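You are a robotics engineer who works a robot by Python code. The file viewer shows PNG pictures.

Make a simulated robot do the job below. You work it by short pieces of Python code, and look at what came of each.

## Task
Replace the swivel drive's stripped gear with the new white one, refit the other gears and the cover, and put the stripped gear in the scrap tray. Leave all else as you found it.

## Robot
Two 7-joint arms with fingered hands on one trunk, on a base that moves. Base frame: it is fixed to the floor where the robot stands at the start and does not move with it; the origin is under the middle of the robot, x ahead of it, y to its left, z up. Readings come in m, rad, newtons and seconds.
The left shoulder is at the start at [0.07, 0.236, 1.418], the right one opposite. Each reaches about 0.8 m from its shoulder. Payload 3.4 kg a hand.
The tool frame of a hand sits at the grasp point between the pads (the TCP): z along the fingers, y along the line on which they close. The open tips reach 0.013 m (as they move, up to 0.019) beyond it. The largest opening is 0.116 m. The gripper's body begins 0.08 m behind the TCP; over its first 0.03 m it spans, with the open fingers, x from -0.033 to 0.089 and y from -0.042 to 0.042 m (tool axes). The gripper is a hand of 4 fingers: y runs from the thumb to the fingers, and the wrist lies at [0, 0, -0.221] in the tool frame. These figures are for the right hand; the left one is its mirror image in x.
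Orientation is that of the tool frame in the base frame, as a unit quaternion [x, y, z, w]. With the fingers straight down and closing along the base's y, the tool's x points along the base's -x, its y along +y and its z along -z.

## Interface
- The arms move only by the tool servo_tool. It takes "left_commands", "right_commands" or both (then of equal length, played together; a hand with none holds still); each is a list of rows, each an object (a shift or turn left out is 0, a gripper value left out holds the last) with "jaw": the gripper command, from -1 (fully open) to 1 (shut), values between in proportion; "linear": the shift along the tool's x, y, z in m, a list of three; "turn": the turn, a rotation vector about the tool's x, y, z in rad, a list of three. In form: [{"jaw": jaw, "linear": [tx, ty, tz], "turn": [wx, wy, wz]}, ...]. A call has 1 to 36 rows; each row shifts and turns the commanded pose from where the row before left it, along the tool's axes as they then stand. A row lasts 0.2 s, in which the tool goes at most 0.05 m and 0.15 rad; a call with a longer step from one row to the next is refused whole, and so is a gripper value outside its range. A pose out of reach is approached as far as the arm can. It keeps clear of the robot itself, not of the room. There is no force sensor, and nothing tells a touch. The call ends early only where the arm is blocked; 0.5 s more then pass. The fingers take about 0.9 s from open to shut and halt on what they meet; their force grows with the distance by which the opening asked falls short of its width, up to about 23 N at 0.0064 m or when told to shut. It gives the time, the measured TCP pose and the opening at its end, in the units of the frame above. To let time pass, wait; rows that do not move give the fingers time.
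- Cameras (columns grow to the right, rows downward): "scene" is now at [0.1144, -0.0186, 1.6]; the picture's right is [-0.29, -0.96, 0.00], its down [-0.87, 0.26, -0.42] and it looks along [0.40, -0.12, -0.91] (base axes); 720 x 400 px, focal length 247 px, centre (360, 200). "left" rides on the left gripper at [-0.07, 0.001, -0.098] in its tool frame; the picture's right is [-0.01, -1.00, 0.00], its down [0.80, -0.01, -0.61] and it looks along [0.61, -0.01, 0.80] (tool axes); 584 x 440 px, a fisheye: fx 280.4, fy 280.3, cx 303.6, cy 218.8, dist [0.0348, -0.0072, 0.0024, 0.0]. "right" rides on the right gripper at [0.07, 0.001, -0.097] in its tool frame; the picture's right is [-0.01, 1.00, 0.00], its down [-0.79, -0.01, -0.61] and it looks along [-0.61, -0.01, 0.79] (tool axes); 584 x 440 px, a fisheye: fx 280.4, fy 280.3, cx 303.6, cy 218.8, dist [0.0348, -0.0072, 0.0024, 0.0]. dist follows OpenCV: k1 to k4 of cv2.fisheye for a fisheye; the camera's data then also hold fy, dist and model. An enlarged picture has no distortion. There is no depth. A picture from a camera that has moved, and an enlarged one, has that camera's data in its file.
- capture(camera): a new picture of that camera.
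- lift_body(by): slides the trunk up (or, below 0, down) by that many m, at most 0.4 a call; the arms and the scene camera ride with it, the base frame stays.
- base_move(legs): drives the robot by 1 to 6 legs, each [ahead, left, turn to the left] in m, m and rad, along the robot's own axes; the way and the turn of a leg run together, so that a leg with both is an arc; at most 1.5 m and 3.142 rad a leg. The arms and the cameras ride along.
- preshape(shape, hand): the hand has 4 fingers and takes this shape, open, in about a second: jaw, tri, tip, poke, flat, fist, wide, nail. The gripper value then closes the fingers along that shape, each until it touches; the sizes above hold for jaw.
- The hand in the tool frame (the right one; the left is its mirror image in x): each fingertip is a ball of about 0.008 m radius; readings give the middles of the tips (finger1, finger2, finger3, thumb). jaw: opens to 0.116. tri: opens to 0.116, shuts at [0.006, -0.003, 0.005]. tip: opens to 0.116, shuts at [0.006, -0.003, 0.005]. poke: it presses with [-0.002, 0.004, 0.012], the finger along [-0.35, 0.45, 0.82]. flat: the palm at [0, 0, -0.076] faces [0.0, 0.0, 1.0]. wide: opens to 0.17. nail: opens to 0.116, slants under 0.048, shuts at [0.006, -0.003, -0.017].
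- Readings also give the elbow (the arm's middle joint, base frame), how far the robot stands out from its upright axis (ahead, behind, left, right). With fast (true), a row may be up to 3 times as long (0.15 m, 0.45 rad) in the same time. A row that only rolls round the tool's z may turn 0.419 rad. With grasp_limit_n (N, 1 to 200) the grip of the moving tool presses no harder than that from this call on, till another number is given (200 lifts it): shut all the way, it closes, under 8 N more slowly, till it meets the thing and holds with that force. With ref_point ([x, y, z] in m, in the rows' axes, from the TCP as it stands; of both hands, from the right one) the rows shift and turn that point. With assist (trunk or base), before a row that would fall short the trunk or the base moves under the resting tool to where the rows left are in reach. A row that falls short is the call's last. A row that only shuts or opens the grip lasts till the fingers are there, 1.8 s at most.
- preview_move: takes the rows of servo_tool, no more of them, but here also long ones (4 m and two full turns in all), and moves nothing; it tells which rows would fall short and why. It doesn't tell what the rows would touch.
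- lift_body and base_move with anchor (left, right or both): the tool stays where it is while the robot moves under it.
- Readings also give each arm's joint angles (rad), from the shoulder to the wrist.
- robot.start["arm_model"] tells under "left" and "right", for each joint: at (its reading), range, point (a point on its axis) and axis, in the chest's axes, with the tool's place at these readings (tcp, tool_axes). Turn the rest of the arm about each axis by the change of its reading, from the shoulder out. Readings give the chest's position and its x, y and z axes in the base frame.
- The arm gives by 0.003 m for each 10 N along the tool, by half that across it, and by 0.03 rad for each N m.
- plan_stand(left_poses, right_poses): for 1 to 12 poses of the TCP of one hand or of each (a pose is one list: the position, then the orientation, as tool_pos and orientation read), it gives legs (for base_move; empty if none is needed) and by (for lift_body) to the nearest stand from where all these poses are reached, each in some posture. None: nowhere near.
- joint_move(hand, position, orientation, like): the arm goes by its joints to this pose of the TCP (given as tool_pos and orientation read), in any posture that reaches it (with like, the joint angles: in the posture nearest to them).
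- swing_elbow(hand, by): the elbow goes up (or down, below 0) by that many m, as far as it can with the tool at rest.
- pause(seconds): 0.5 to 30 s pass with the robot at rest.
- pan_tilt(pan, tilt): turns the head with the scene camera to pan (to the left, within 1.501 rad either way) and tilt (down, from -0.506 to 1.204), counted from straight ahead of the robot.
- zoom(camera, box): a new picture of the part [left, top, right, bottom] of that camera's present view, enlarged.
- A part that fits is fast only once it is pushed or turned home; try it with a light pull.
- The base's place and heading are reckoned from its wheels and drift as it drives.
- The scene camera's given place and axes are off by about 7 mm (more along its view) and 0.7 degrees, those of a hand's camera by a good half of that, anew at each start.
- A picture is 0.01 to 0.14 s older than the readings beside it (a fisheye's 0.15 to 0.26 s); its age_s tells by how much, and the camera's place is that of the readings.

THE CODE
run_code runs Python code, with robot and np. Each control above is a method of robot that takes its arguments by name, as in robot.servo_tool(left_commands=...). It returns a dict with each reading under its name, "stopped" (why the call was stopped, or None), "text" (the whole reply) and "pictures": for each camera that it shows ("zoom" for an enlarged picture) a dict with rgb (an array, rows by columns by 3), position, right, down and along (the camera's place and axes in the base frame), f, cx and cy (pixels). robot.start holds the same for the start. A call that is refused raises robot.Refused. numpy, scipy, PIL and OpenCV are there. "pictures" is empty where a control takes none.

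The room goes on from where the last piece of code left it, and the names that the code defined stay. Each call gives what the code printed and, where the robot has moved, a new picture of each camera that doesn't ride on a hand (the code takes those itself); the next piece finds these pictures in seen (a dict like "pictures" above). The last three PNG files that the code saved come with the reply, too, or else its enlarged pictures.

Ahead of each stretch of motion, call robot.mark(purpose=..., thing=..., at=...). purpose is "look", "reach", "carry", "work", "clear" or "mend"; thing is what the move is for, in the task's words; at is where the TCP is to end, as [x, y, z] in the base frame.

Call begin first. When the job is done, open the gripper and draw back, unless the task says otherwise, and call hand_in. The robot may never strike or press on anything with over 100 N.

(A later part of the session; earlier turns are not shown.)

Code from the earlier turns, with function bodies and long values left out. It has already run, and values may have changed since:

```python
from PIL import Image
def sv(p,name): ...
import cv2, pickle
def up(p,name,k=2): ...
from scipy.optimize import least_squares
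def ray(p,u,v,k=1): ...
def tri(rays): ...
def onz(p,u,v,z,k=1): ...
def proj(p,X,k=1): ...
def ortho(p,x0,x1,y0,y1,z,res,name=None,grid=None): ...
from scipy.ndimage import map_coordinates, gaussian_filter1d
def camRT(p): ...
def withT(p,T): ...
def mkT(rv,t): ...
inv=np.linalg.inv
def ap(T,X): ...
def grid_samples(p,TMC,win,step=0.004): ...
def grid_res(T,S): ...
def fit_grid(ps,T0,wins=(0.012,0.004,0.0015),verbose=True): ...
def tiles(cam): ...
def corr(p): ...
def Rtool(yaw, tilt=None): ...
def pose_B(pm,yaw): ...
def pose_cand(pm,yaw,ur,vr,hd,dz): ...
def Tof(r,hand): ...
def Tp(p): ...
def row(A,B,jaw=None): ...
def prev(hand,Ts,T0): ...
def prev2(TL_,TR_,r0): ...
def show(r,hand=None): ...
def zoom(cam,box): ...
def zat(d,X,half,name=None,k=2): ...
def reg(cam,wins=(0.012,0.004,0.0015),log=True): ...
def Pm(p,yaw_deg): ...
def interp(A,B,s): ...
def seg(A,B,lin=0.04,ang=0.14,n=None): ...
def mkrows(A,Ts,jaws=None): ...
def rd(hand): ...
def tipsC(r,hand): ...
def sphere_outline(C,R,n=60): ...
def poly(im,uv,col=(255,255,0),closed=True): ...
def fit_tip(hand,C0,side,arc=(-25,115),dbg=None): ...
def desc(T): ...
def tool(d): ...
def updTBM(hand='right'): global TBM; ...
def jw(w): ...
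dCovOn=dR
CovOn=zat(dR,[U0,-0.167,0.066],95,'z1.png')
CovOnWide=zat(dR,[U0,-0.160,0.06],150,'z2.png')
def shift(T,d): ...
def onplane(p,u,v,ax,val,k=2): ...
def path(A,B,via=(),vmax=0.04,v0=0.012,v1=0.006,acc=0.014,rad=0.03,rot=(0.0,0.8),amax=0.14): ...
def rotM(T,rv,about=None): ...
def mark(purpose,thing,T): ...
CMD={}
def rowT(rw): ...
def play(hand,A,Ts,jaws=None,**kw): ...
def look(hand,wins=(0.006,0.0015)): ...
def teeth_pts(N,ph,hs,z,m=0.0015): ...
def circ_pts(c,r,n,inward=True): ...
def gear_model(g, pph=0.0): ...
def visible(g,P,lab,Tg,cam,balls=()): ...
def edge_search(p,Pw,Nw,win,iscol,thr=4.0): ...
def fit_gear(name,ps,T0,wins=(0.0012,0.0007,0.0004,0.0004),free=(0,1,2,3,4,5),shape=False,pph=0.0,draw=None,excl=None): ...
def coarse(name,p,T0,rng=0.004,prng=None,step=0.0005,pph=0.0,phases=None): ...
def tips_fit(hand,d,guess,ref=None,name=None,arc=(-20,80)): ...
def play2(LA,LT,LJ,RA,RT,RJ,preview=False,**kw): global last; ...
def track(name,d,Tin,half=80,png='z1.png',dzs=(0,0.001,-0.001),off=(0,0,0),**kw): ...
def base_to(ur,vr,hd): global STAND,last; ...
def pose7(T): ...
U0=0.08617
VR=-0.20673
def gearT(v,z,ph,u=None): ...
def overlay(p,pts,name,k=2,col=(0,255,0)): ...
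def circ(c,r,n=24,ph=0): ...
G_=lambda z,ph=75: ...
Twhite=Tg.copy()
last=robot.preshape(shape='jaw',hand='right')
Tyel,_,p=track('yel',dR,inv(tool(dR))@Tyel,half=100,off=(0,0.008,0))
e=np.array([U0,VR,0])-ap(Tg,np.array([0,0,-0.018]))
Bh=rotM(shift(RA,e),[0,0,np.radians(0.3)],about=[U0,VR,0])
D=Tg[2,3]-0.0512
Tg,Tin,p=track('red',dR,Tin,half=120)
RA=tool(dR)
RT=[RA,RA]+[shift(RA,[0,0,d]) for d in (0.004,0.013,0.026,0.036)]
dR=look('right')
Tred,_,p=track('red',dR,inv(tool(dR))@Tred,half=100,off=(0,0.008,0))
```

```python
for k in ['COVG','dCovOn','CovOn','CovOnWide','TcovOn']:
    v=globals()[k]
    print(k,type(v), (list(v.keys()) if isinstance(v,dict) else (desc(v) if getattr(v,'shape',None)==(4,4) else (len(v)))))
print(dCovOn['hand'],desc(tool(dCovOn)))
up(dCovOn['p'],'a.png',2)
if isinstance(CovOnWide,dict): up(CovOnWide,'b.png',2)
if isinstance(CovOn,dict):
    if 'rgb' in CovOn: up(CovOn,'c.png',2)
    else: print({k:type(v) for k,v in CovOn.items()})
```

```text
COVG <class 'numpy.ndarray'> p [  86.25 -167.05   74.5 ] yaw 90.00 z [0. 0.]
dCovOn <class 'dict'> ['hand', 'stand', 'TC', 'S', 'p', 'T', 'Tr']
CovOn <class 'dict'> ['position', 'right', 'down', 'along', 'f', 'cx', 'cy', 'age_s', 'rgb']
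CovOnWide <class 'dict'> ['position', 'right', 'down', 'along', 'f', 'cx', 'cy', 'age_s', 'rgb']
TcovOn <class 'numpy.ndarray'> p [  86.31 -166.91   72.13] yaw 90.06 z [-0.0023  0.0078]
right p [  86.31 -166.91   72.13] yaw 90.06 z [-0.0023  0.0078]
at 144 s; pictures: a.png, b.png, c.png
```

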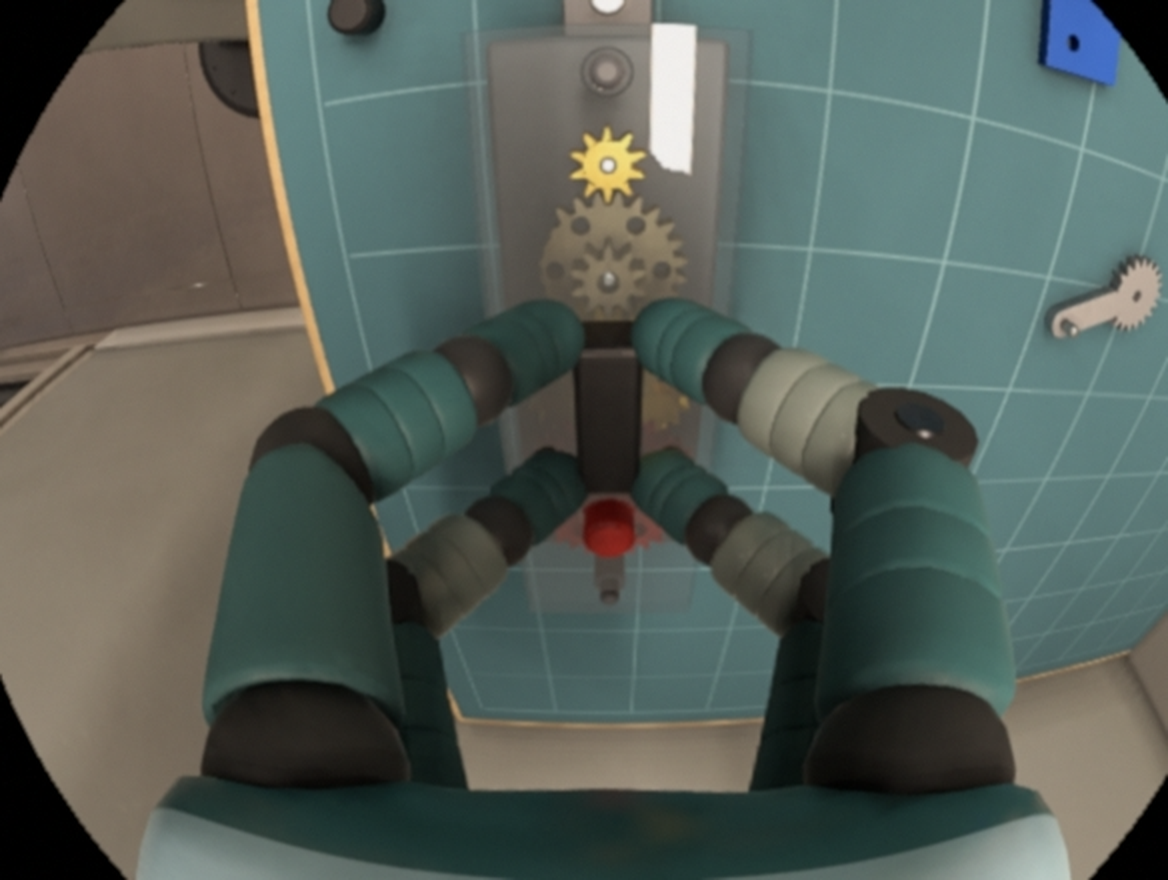

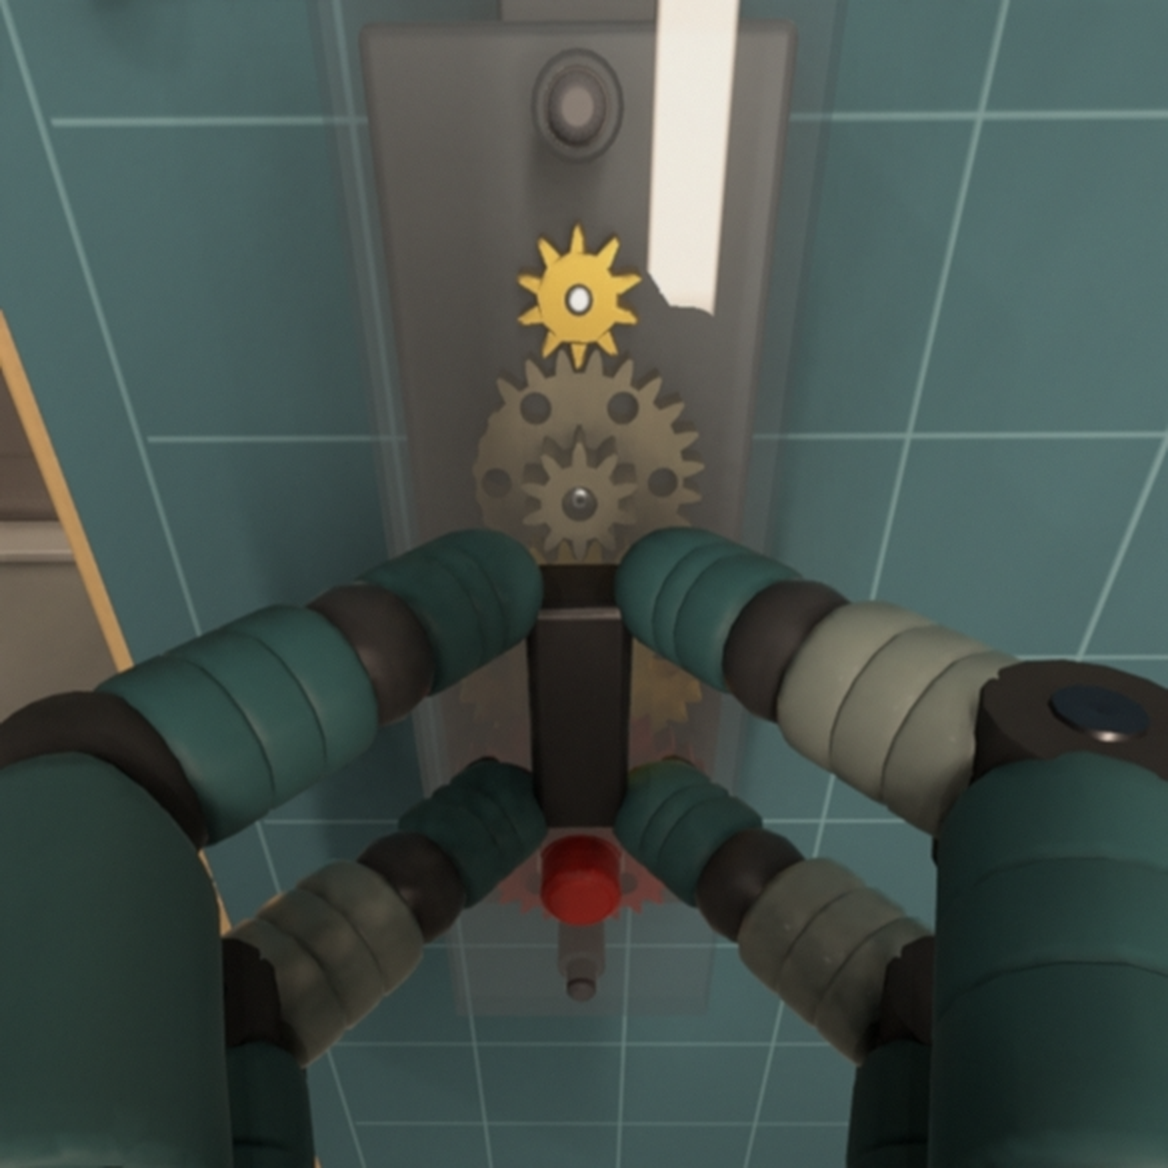

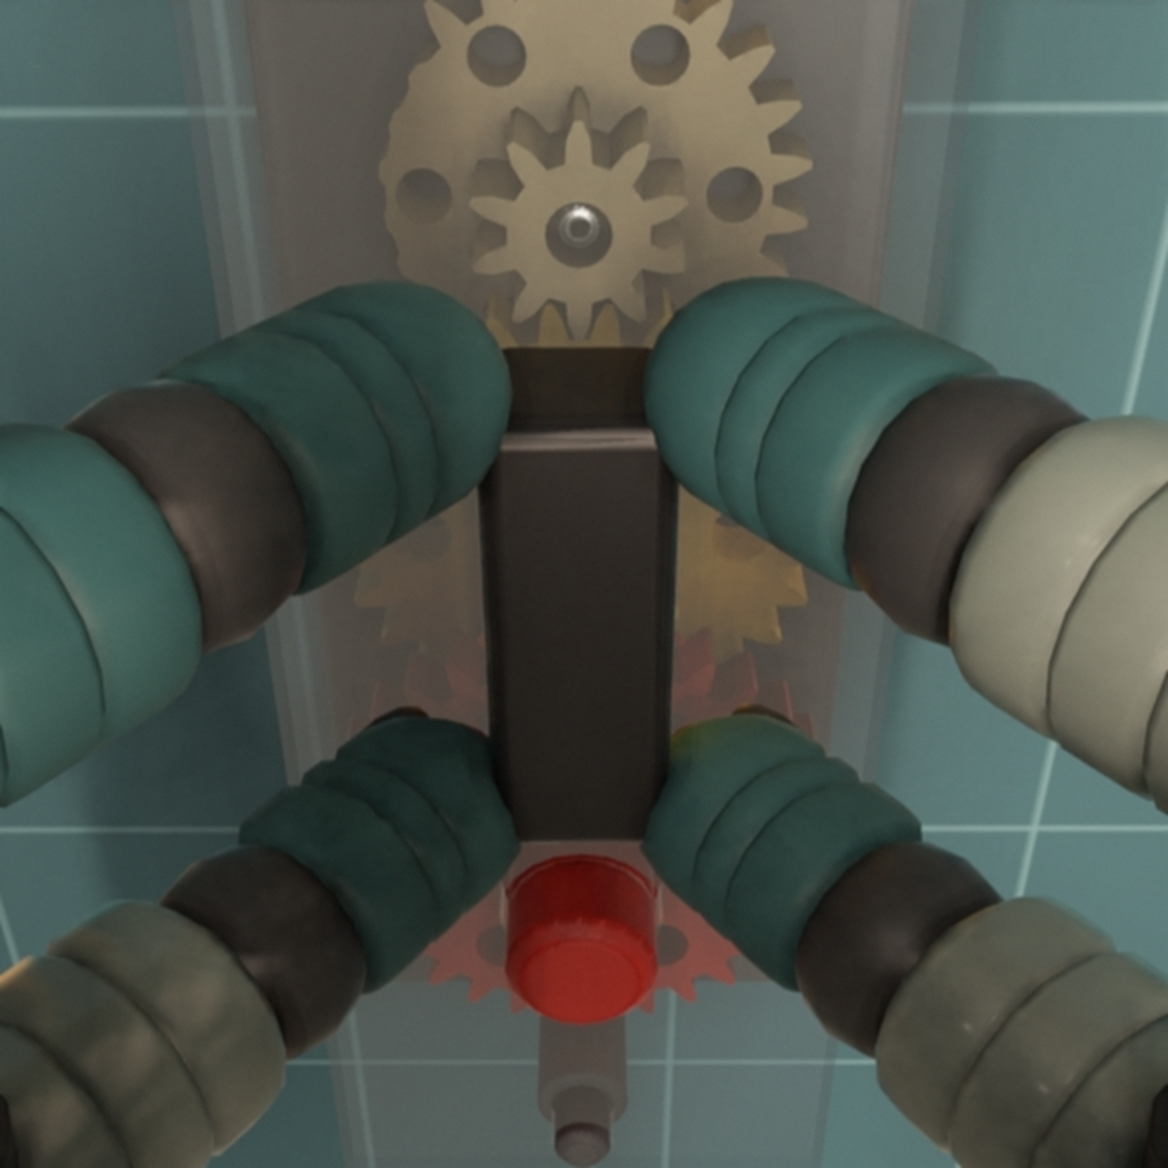

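```python
RA=CMD['right'].copy()
ax=np.array([np.cos(np.radians(91.4)),np.sin(np.radians(91.4)),0])
Hc=np.array([0.1646,-0.0843,0])
RB=Pm(Hc+ax*0.022+[0,0,0.048],91.4)
mark('reach','cover',shift(RB,[0,0,-0.029]))
RT=path(RA,RB,via=[[0.135,-0.165,0.09],[0.163,-0.085,0.075]],vmax=0.036,v0=0.012,v1=0.006,acc=0.01,rad=0.04)
print(len(RT)); print(np.round([T[:3,3]*1000 for T in RT],1))
RT=RT+[RT[-1]]
play('right',RA,RT,[None,None,jw(0.034)]+[None]*(len(RT)-3))
dR=look('right')
up(dR['p'],'a.png',2)
pc=zat(dR,Hc+[0,0,0.006],150,'b.png')
```

```text
8
[[  94.5 -200.2   87.4]
 [ 110.7 -185.9   88.4]
 [ 130.9 -162.1   87.8]
 [ 146.8 -131.    83.6]
 [ 157.8  -98.5   75.7]
 [ 163.1  -76.7   64. ]
 [ 163.9  -66.1   52.5]
 [ 164.1  -62.3   48. ]]
t 145.9 stopped None base [0.2164, 0.165, 0.288] chest [0.218, 0.1685, 1.3599]
right TCP mat mm [163.84 -60.78  47.76] yaw 91.57 z [ 0.0032  0.     -1.    ] w 0.0341 elbow mat [-0.034 -0.286  0.333] q [0.026, 0.703, -0.836, 1.97, 0.471, -1.438, 0.873]
 tips [[0.0194, 0.0253, 0.0034], [-0.0194, 0.0252, 0.005], [-0.0192, -0.0261, 0.0054], [0.019, -0.0252, 0.0042]]
  cam-derived tool vs reading mm [-0.32  0.71  0.27] [-0.   -0.05  0.08]
n 782 med res mrad 0.153 inl 1.00
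right vs predicted: mm [-0.78 -0.17  0.62] deg [0.13 0.01 0.02]
TRUE p [163.79 -61.03  47.95] yaw 91.48 z [0.0035 0.0015]
true-cmd mm [-0.27  1.28 -0.05] rot mrad [ 1.5 -3.5  1.4]
at 146 s; pictures: scene, a.png, b.png
```

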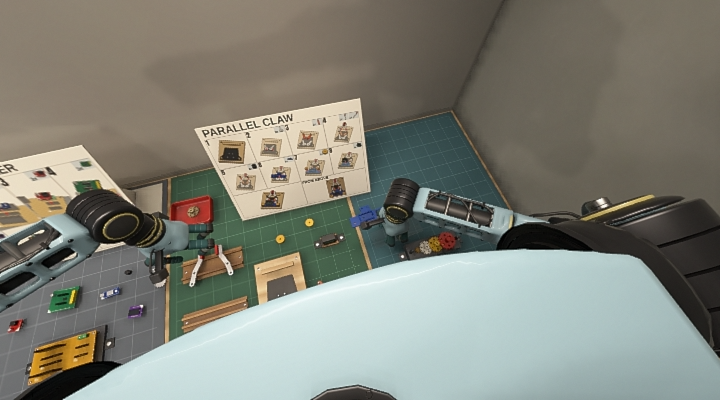

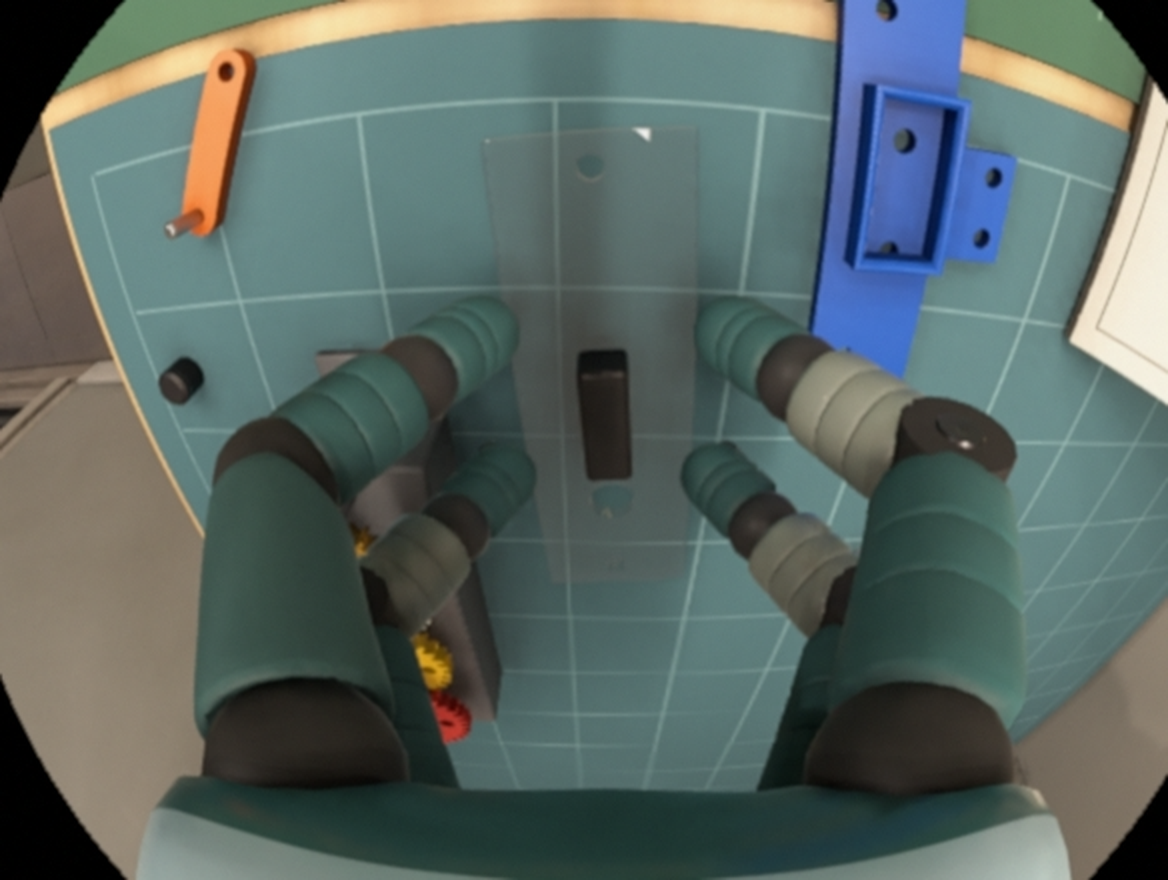

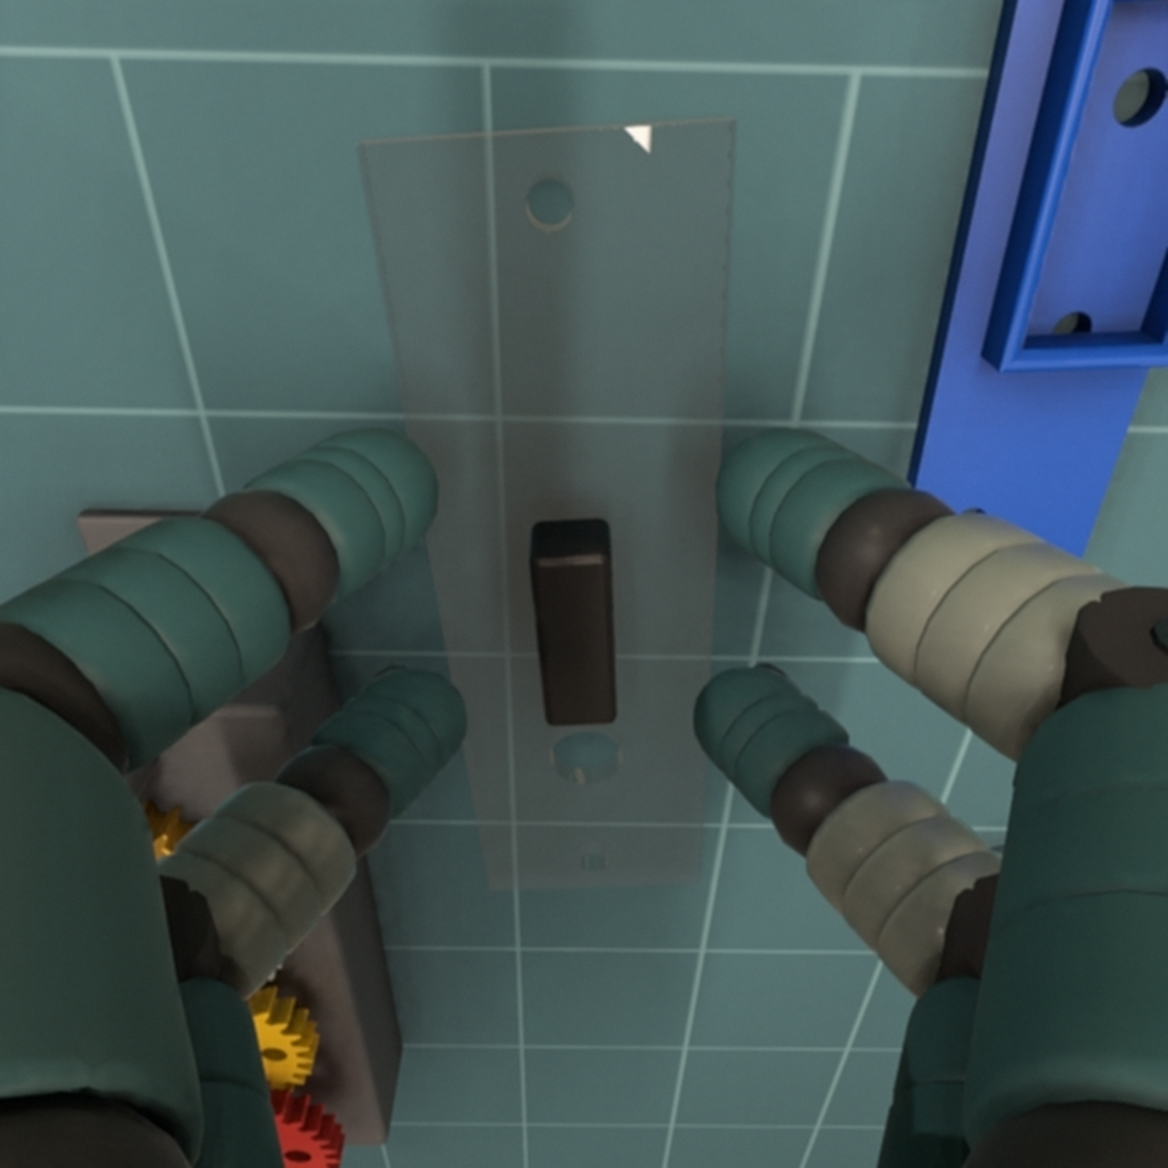

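```python
def enh(rgb,lo=1,hi=99):
    f=cv2.GaussianBlur(rgb.astype(np.float32),(0,0),1.0)
    a=np.percentile(f,lo,axis=(0,1)); b=np.percentile(f,hi,axis=(0,1))
    return np.clip((f-a)/(b-a+1e-6)*255,0,255).astype(np.uint8)
pL=zat(dR,np.array([0.161,-0.0165,0.006]),55); pR=zat(dR,np.array([0.166,-0.145,0.006]),37); pH=zat(dR,np.array([0.164,-0.0843,0.014]),45)
q=dict(pL); q['rgb']=enh(pL['rgb'],1,97); up(q,'z1.png',2)
q=dict(pR); q['rgb']=enh(pR['rgb'],15,99); up(q,'z2.png',2)
q=dict(pH); q['rgb']=enh(pH['rgb'],1,99); up(q,'z3.png',2)
```

```text
at 146 s; pictures: z1.png, z2.png, z3.png
```

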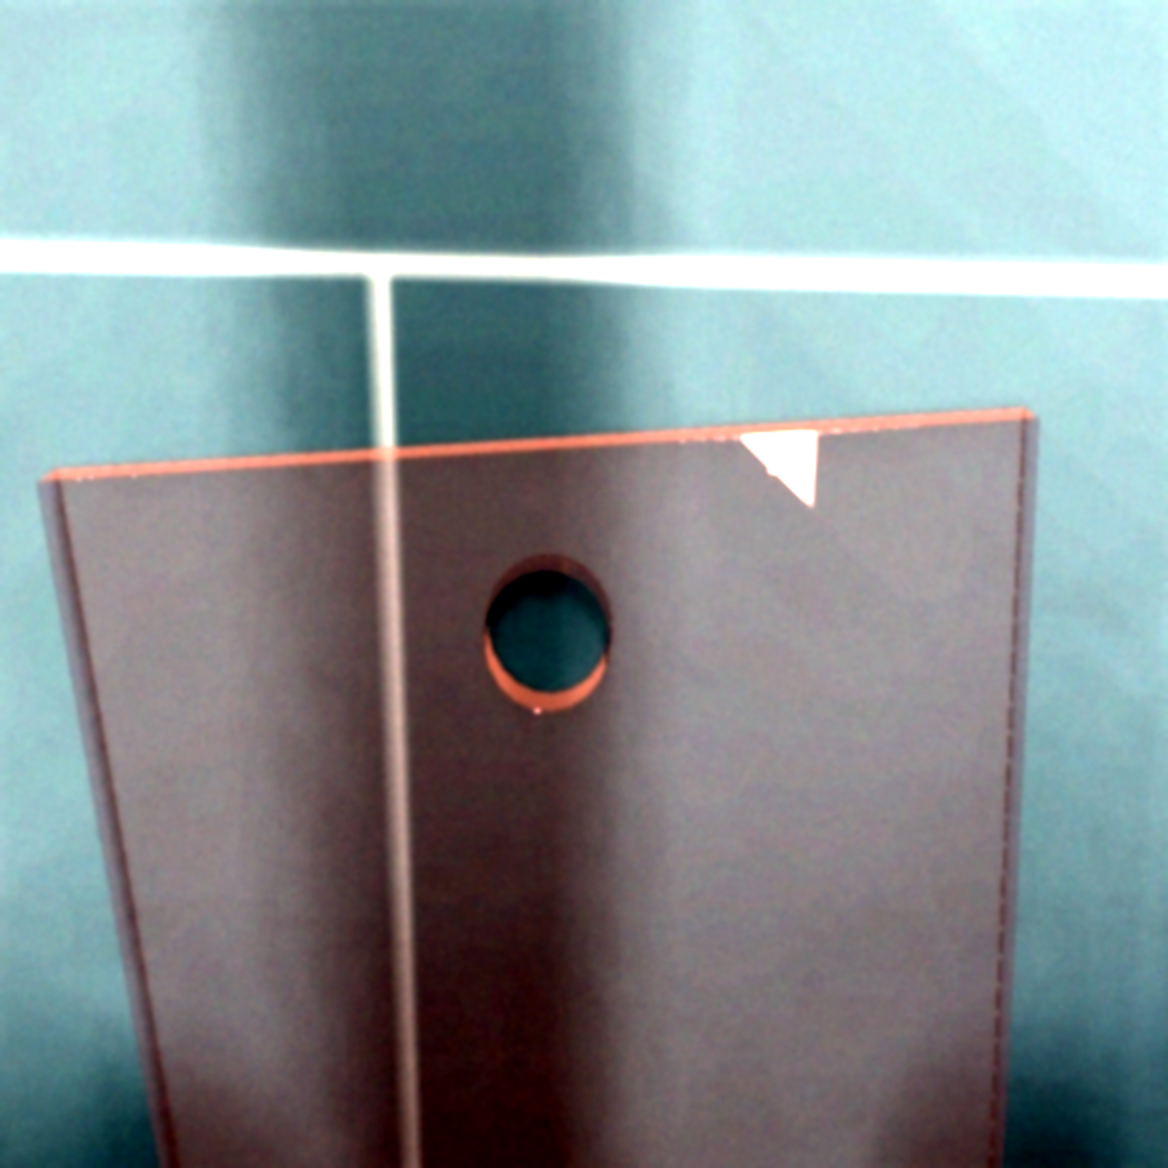

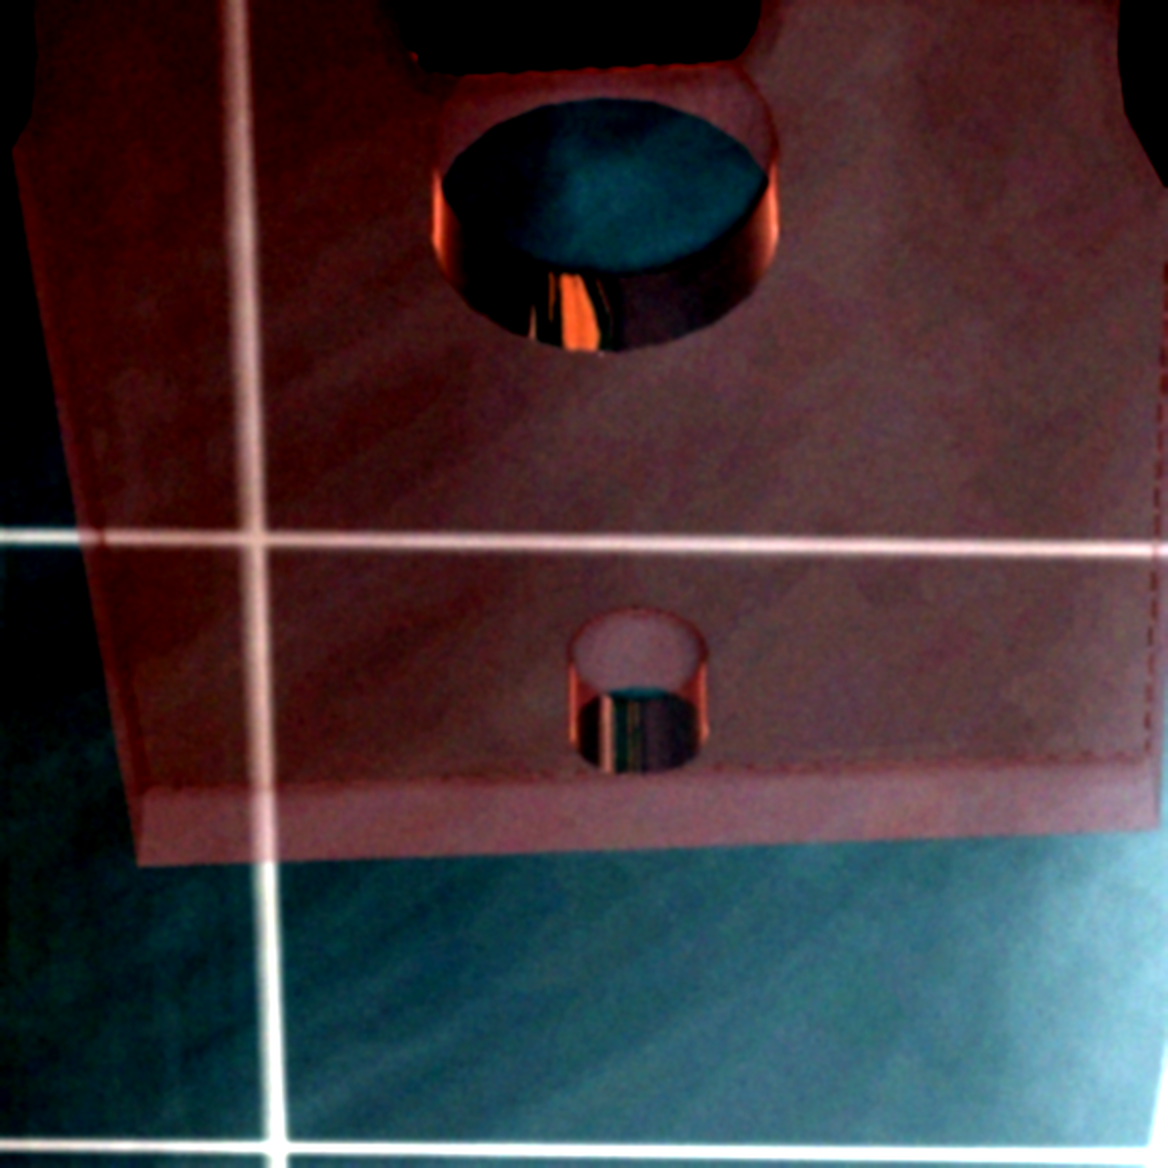

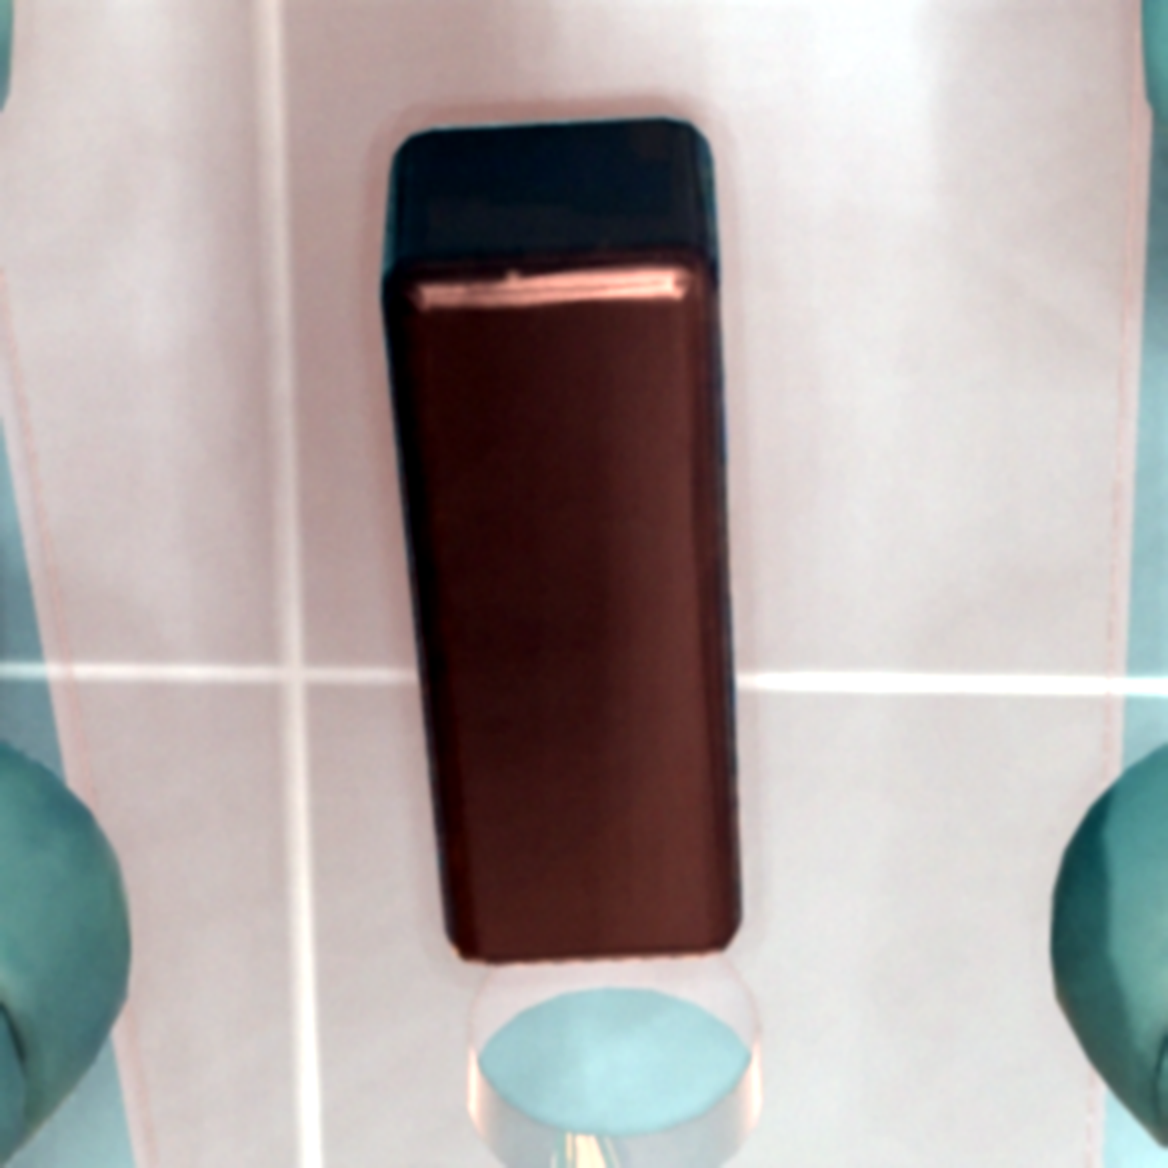

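```python
for zt in (0.005,0.006):
    print('zt',zt)
    pts=dict(c1=onz(pL,39,481,zt,2),c2=onz(pL,1038,418,zt,2),hL=onz(pL,547.5,642,zt,2),hLb=onz(pL,548,622.5,0,2),c3=onz(pR,137,867,zt,2),c4=onz(pR,1159,829,zt,2),hR=onz(pR,640,729,zt,2),hRb=onz(pR,638,652,0,2),hub=(onz(pR,606,97,zt,2)+onz(pR,605,352,zt,2))/2,
      hn=onz(pH,548,123,zt,2),hf=onz(pH,595,957,zt+0.0134,2),hl1=onz(pH,384,295,zt+0.013,2),hr1=onz(pH,719,280,zt+0.013,2),hl2=onz(pH,446,930,zt+0.013,2),hr2=onz(pH,741,915,zt+0.013,2))
    for k,v in pts.items(): print(k,np.round(v*1000,2))
    print('hole dist',np.linalg.norm(pts['hL']-pts['hR']),'dL',np.linalg.norm(onz(pL,485,642,zt,2)-onz(pL,610,642,zt,2)),'dR',np.linalg.norm(onz(pR,572,729,zt,2)-onz(pR,708,729,zt,2)),'dH',np.linalg.norm(onz(pR,432,224,zt,2)-onz(pR,779,224,zt,2)))
```

```text
zt 0.005
c1 [132.22  -9.5    5.  ]
c2 [183.75  -5.75   5.  ]
hL [158.62 -16.55   5.  ]
hLb [158.53 -16.43   0.  ]
c3 [ 143.64 -168.96    5.  ]
c4 [ 195.5  -165.06    5.  ]
hR [ 168.99 -157.82    5.  ]
hRb [ 168.98 -157.91    0.  ]
hub [ 166.44 -123.83    5.  ]
hn [162.1  -66.29   5.  ]
hf [ 164.82 -102.22   18.4 ]
hl1 [155.56 -67.26  18.  ]
hr1 [169.05 -66.32  18.  ]
hl2 [ 157.93 -101.04   18.  ]
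hr2 [171.48 -99.9   18.  ]
hole dist 0.14165182116228664 dL 0.006740897210807317 dR 0.006735958795759236 dH 0.015493062601311107
zt 0.006
c1 [132.43  -9.38   6.  ]
c2 [183.59  -5.65   6.  ]
hL [158.65 -16.38   6.  ]
hLb [158.53 -16.43   0.  ]
c3 [ 143.77 -167.68    6.  ]
c4 [ 195.25 -163.82    6.  ]
hR [ 168.94 -156.63    6.  ]
hRb [ 168.98 -157.91    0.  ]
hub [ 166.41 -122.88    6.  ]
hn [162.09 -65.76   6.  ]
hf [ 164.8  -101.34   19.4 ]
hl1 [155.61 -66.67  19.  ]
hr1 [168.99 -65.74  19.  ]
hl2 [ 157.97 -100.18   19.  ]
hr2 [171.4  -99.04  19.  ]
hole dist 0.1406227122860027 dL 0.006691924193045602 dR 0.006687021655875544 dH 0.015380504583256653
at 146 s; pictures: none, as the robot has not moved
```

```python
Tcov=mkT([0,0,np.radians(4.2)],[0.1638,-0.08719,0.005])
RA=tool(dR); CMD['right']=RA.copy()
RB=Pm(ap(Tcov,np.array([0.0003,0.00295+0.022,0.0137])),94.2); print(desc(RB))
RT=[interp(RA,RB,s) for s in (0.2,0.5,0.78,0.94,1,1,1)]
play('right',RA,RT)
dR=look('right')
print('cover in hand',desc(inv(tool(dR))@Tcov))
tips=np.array(last['right_fingertips']); tf=tips_fit('right',dR,tips,ref=Tcov)
pc=zat(dR,ap(Tcov,np.array([0,0.01,0.0])),110,'b.png')
```

```text
p [162.27 -62.29  18.7 ] yaw 94.20 z [0. 0.]
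t 147.4 stopped None base [0.2164, 0.1649, 0.288] chest [0.218, 0.1685, 1.3599]
right TCP mat mm [161.78 -62.45  18.46] yaw 94.53 z [-0.0043 -0.0034 -1.    ] w 0.0342 elbow mat [-0.032 -0.281  0.327] q [0.031, 0.675, -0.869, 1.868, 0.452, -1.363, 0.808]
 tips [[0.0194, 0.0253, 0.0034], [-0.0194, 0.0252, 0.005], [-0.0192, -0.0261, 0.0054], [0.019, -0.0252, 0.0042]]
  cam-derived tool vs reading mm [-0.4   1.38 -0.14] [-0.03  0.04  0.28]
n 561 med res mrad 0.126 inl 1.00
right vs predicted: mm [-0.95  0.43  0.28] deg [ 0.01 -0.05  0.03]
TRUE p [162.15 -62.3   18.86] yaw 94.20 z [-0.0042 -0.0025]
true-cmd mm [-0.12 -0.01  0.16] rot mrad [-2.5  4.2 -0.1]
cover in hand p [-24.92  -0.11  13.92] yaw 90.00 z [-0.0022 -0.0043]
0 tool [18.3 25.   5.9] on plane [19.4 24.4  3.6] in ref [24.6 44.3 10.1] 0.25
1 tool [-20.4  25.1   7. ] on plane [-19.4  24.8   5.8] in ref [25.   5.5  8. ] 0.21
2 tool [-19.8 -25.3   6.1] on plane [-19.2 -25.2   5.5] in ref [-25.    5.7   8.5] 0.21
3 tool [ 18.  -26.1   7.2] on plane [ 19.  -25.6   5.2] in ref [-25.4  43.9   8.7] 0.37
at 147 s; pictures: scene, b.png
```

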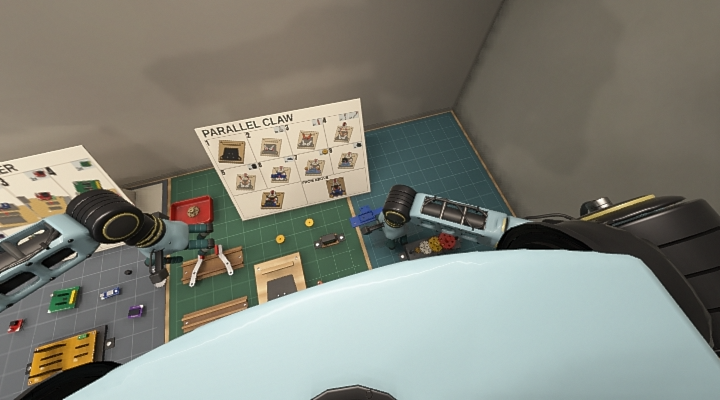

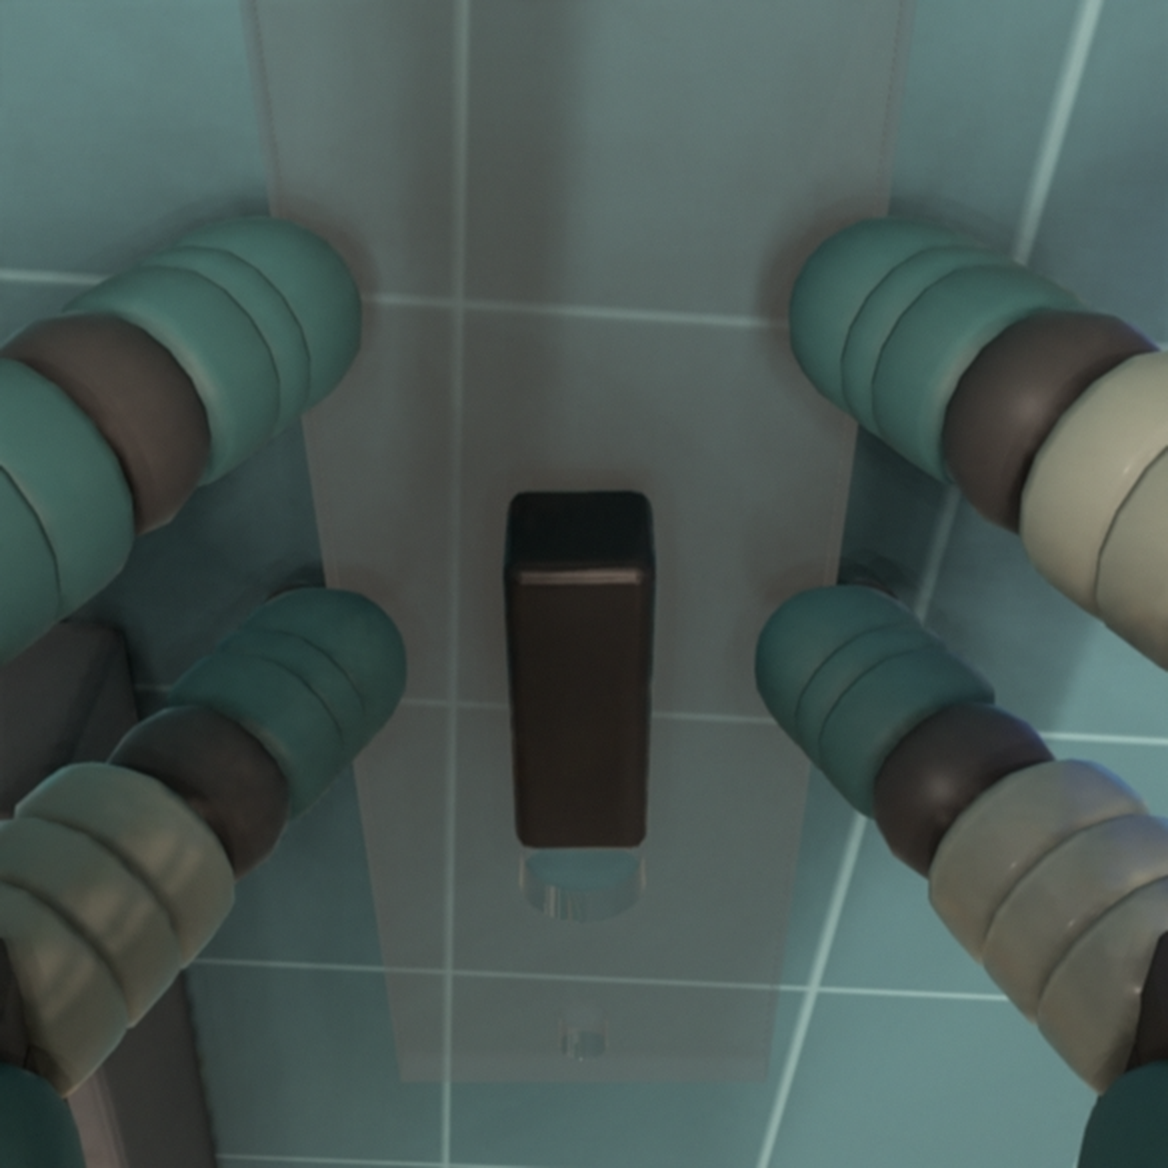

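```python
CM=dict(hw=0.0259,yn=0.0799,yf=-0.0799,yL=0.07085,yR=-0.07085,r=0.00337,yH=-0.0367,rH=0.00775)
def cover_model(m):
    P=[];N=[];L=[];Tn=[]
    def add(p,n,l): P.append(p);N.append(n);L.append(l)
    for y in list(np.arange(0.056,0.078,0.002))+list(np.arange(-0.076,-0.024,0.003)):
        add([m['hw'],y,0],[1,0,0],'s'); add([-m['hw'],y,0],[-1,0,0],'s')
    for x in np.arange(-0.023,0.0231,0.002): add([x,m['yf'],0],[0,-1,0],'f')
    for c,r,l,aa in ((m['yL'],m['r'],'L',np.arange(0,360,12)),(m['yR'],m['r'],'R',np.arange(0,360,15)),(m['yH'],m['rH'],'H',np.arange(180,361,10))):
        for a in np.radians(aa): add([r*np.cos(a),c+r*np.sin(a),0],[np.cos(a),np.sin(a),0],l)
    return np.array(P),np.array(N,float),np.array(L)
def cov_pics(d,T):
    return [zat(d,ap(T,np.array(x)),h) for x,h in (([0,0.0709,0],37),([0.022,0.068,0],37),([-0.022,0.068,0],37),([0,-0.058,0],42))]
def search2(p,Pw,Nw,Tw_,win):
    rgb=p.get('_g')
    if rgb is None: rgb=p['_g']=cv2.GaussianBlur(p['rgb'].astype(np.float32),(0,0),0.8)
    H,W=rgb.shape[:2]; s=np.linspace(-win,win,31); t=np.linspace(-0.0003,0.0003,5)
    Q=Pw[:,None,None]+s[None,:,None,None]*Nw[:,None,None]+t[None,None,:,None]*Tw_[:,None,None]
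    uv=proj(p,Q.reshape(-1,3)); c=np.stack([map_coordinates(rgb[...,k],[uv[:,1]-.5,uv[:,0]-.5],order=1,mode='nearest') for k in range(3)],-1).reshape(len(Pw),31,5,3).mean(2)
    uv=uv.reshape(len(Pw),-1,2); inb=(uv[...,0].min(1)>1)&(uv[...,0].max(1)<W-1)&(uv[...,1].min(1)>1)&(uv[...,1].max(1)<H-1)
    g=np.linalg.norm(np.gradient(c,axis=1),axis=2); out=np.full(len(Pw),np.nan)
    for n in np.where(inb)[0]:
        g_=g[n]; w=g_*np.exp(-0.5*(s/win*1.2)**2); k=int(np.argmax(w[1:-1]))+1
        if g_[k]<2.0*np.median(g_) or not(g_[k]>=g_[k-1]*0.9 and g_[k]>=g_[k+1]*0.9): continue
        y0,y1,y2=g_[k-1:k+2]; out[n]=s[k]+np.clip(0.5*(y0-y2)/(y0-2*y1+y2-1e-9),-1,1)*(s[1]-s[0])
    return out
def fit_cover(ps,T0,wins=(0.001,0.0006,0.0004),free=(0,1,2,3,4,5),shape=False,draw=None,use='sfLRH',quiet=False):
    T=T0.copy(); m=dict(CM); keys=['hw','yf','yL','r','yH','rH'] if shape else []
    for w in wins:
        P,N,L=cover_model(m); Pw=ap(T,P); Nw=N@T[:3,:3].T; Tw_=np.cross(T[:3,2],Nw); ob=[]
        for p in ps:
            o=search2(p,Pw,Nw,Tw_,w); i=np.where(np.isfinite(o)&np.isin(L,list(use)))[0]
            X=Pw[i]+o[i,None]*Nw[i]; n=np.cross(X-p['position'],Tw_[i]); n/=np.linalg.norm(n,axis=1)[:,None]; ob.append((i,X,n))
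        def mk(x):
            v=np.zeros(6); v[list(free)]=x[:len(free)]; m2=dict(m)
            for k,dx in zip(keys,x[len(free):]): m2[k]+=dx
            m2['yR']=-m2['yL']
            return T@mkT(v[:3],v[3:]),m2
        def f(x):
            T2,m2=mk(x); Q=ap(T2,cover_model(m2)[0] if shape else P)
            return np.concatenate([((Q[i]-X)*n).sum(1) for i,X,n in ob])*1000
        s=least_squares(f,np.zeros(len(free)+len(keys)),loss='cauchy',f_scale=max(0.04,w*1000*0.12),x_scale=0.001); T,m=mk(s.x)
    if shape: CM.update(m); print({k:round(v*1000,2) for k,v in m.items()})
    Ls=np.concatenate([L[i] for i,X,n in ob]); nin=int((abs(s.fun)<0.08).sum())
    if not quiet:
        print('cover n',len(s.fun),'inl',nin,{l:int(((Ls==l)&(abs(s.fun)<0.08)).sum()) for l in 'sfLRH'},'med %.3f'%np.median(abs(s.fun)),desc(T))
        print('  holeL bottom',np.round(ap(T,np.array([0,m['yL'],-0.005]))*1000,2),'holeR bottom',np.round(ap(T,np.array([0,m['yR'],-0.005]))*1000,2),'hub',np.round(ap(T,np.array([0,m['yH'],-0.005]))*1000,2))
    if draw:
        ims=[]
        for p in ps:
            im=np.ascontiguousarray(enh(p['rgb'],2,96))
            for q in proj(p,ap(T,cover_model(m)[0])): cv2.circle(im,(int(round((q[0]-.5)*16)),int(round((q[1]-.5)*16))),14,(0,255,0),-1,cv2.LINE_AA,4)
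            ims.append(np.pad(im,((0,584-im.shape[0]),(0,584-im.shape[1]),(0,0))))
        Image.fromarray(np.vstack([np.hstack([ims[2],ims[1]]),np.hstack([ims[0],ims[3]])])).save(draw)
    return (T,nin) if quiet else T
psA=[pL,pR]; psB=cov_pics(dR,Tcov)
Tcov=fit_cover(psA+psB,Tcov,free=(2,3,4),shape=True)
TA=fit_cover(psA,Tcov); TB=fit_cover(psB,Tcov,draw='z1.png')
```

```text
{'hw': np.float64(25.96), 'yn': 79.9, 'yf': np.float64(-95.02), 'yL': np.float64(70.89), 'yR': np.float64(-70.89), 'r': np.float64(3.36), 'yH': np.float64(-36.75), 'rH': np.float64(7.68)}
cover n 182 inl 165 {'s': 90, 'f': 0, 'L': 46, 'R': 6, 'H': 23} med 0.020 p [163.74 -87.23   5.  ] yaw 4.16 z [0. 0.]
  holeL bottom [158.6  -16.53   0.  ] holeR bottom [ 168.88 -157.94    0.  ] hub [ 166.41 -123.88    0.  ]
cover n 81 inl 72 {'s': 37, 'f': 0, 'L': 22, 'R': 1, 'H': 12} med 0.013 p [163.76 -87.24   5.05] yaw 4.17 z [ 0.0004 -0.0005]
  holeL bottom [158.61 -16.54   0.09] holeR bottom [ 168.9  -157.94    0.01] hub [ 166.42 -123.89    0.03]
cover n 101 inl 92 {'s': 53, 'f': 2, 'L': 25, 'R': 2, 'H': 10} med 0.010 p [163.72 -87.19   4.99] yaw 4.15 z [-0.0018 -0.0005]
  holeL bottom [158.6  -16.49   0.02] holeR bottom [ 168.86 -157.89   -0.03] hub [ 166.39 -123.84   -0.02]
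at 147 s; pictures: z1.png
```

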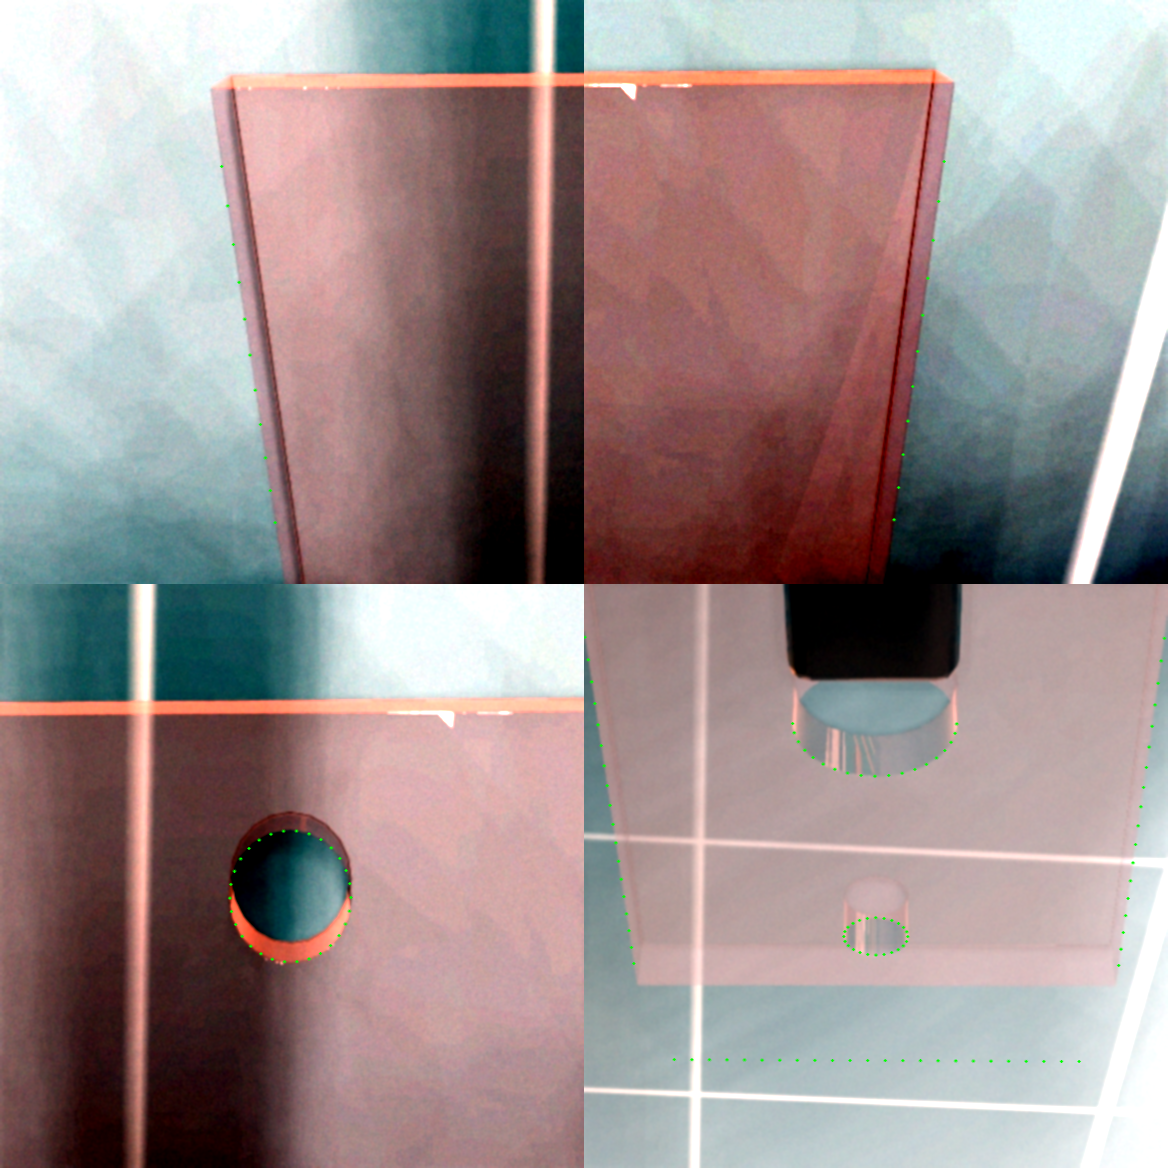

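```python
CM['yf']=-0.0799
_s2=search2
def search2(p,Pw,Nw,Tw_,win):
    a=proj(p,Pw); b=proj(p,Pw+Nw*0.001); t=proj(p,Pw+Tw_*0.001)-a; t/=np.linalg.norm(t,axis=1)[:,None]
    d=b-a; ppm=abs(d[:,0]*t[:,1]-d[:,1]*t[:,0])
    k=np.clip(7.0/np.maximum(ppm,0.5),1,4)
    return _s2(p,Pw,Nw*k[:,None],Tw_,win)*k
Tcov=fit_cover(psA+psB,Tcov,free=(2,3,4),shape=True)
TB=fit_cover(psB,Tcov)
RA=tool(dR); CMD['right']=RA.copy()
play('right',RA,[RA,RA,RA],[1.0,None,None],grasp_limit_n=9)
dR=look('right')
psB=cov_pics(dR,Tcov); Tc=fit_cover(psB,Tcov,draw='z1.png'); Cin=inv(tool(dR))@Tc; print('in hand',desc(Cin))
pc=zat(dR,ap(Tcov,np.array([0,0.01,0.0])),110,'b.png')
```

```text
{'hw': np.float64(25.96), 'yn': 79.9, 'yf': np.float64(-80.05), 'yL': np.float64(70.88), 'yR': np.float64(-70.88), 'r': np.float64(3.36), 'yH': np.float64(-36.76), 'rH': np.float64(7.68)}
cover n 186 inl 168 {'s': 90, 'f': 1, 'L': 46, 'R': 8, 'H': 23} med 0.021 p [163.74 -87.22   5.  ] yaw 4.16 z [0. 0.]
  holeL bottom [158.6  -16.53   0.  ] holeR bottom [ 168.88 -157.91    0.  ] hub [ 166.41 -123.88    0.  ]
cover n 102 inl 94 {'s': 53, 'f': 2, 'L': 24, 'R': 5, 'H': 10} med 0.012 p [163.72 -87.18   5.  ] yaw 4.15 z [-0.0021 -0.0005]
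  holeL bottom [158.6  -16.49   0.02] holeR bottom [ 168.86 -157.86   -0.03] hub [ 166.39 -123.84   -0.02]
t 149.7 stopped None base [0.2164, 0.165, 0.288] chest [0.2181, 0.1685, 1.3599]
right TCP mat mm [161.73 -62.65  18.26] yaw 94.28 z [-0.0012 -0.0008 -1.    ] w 0.0 elbow mat [-0.036 -0.282  0.331] q [0.031, 0.675, -0.869, 1.868, 0.452, -1.361, 0.808]
 tips [[0.0192, 0.0068, 0.0036], [-0.0181, 0.0133, 0.0057], [-0.0184, -0.0122, 0.0053], [0.0193, -0.0034, 0.0038]]
  cam-derived tool vs reading mm [-0.31  1.49 -0.12] [ 0.16 -0.08  0.05]
n 569 med res mrad 0.121 inl 1.00
right vs predicted: mm [-1.37  0.29 -0.25] deg [ 0.01  0.02 -0.04]
TRUE p [161.9  -62.54  18.12] yaw 94.27 z [-0.004  -0.0023]
true-cmd mm [-0.25 -0.24 -0.74] rot mrad [ 0.2 -0.2  1.2]
cover n 110 inl 91 {'s': 51, 'f': 0, 'L': 23, 'R': 5, 'H': 12} med 0.012 p [164.17 -87.25   5.05] yaw 4.04 z [0.0038 0.0005]
  holeL bottom [159.16 -16.55   0.04] holeR bottom [ 169.14 -157.95    0.06] hub [ 166.74 -123.92    0.06]
in hand p [-24.78   0.48  13.12] yaw 90.23 z [-0.0018 -0.0003]
at 150 s; pictures: scene, z1.png, b.png
```

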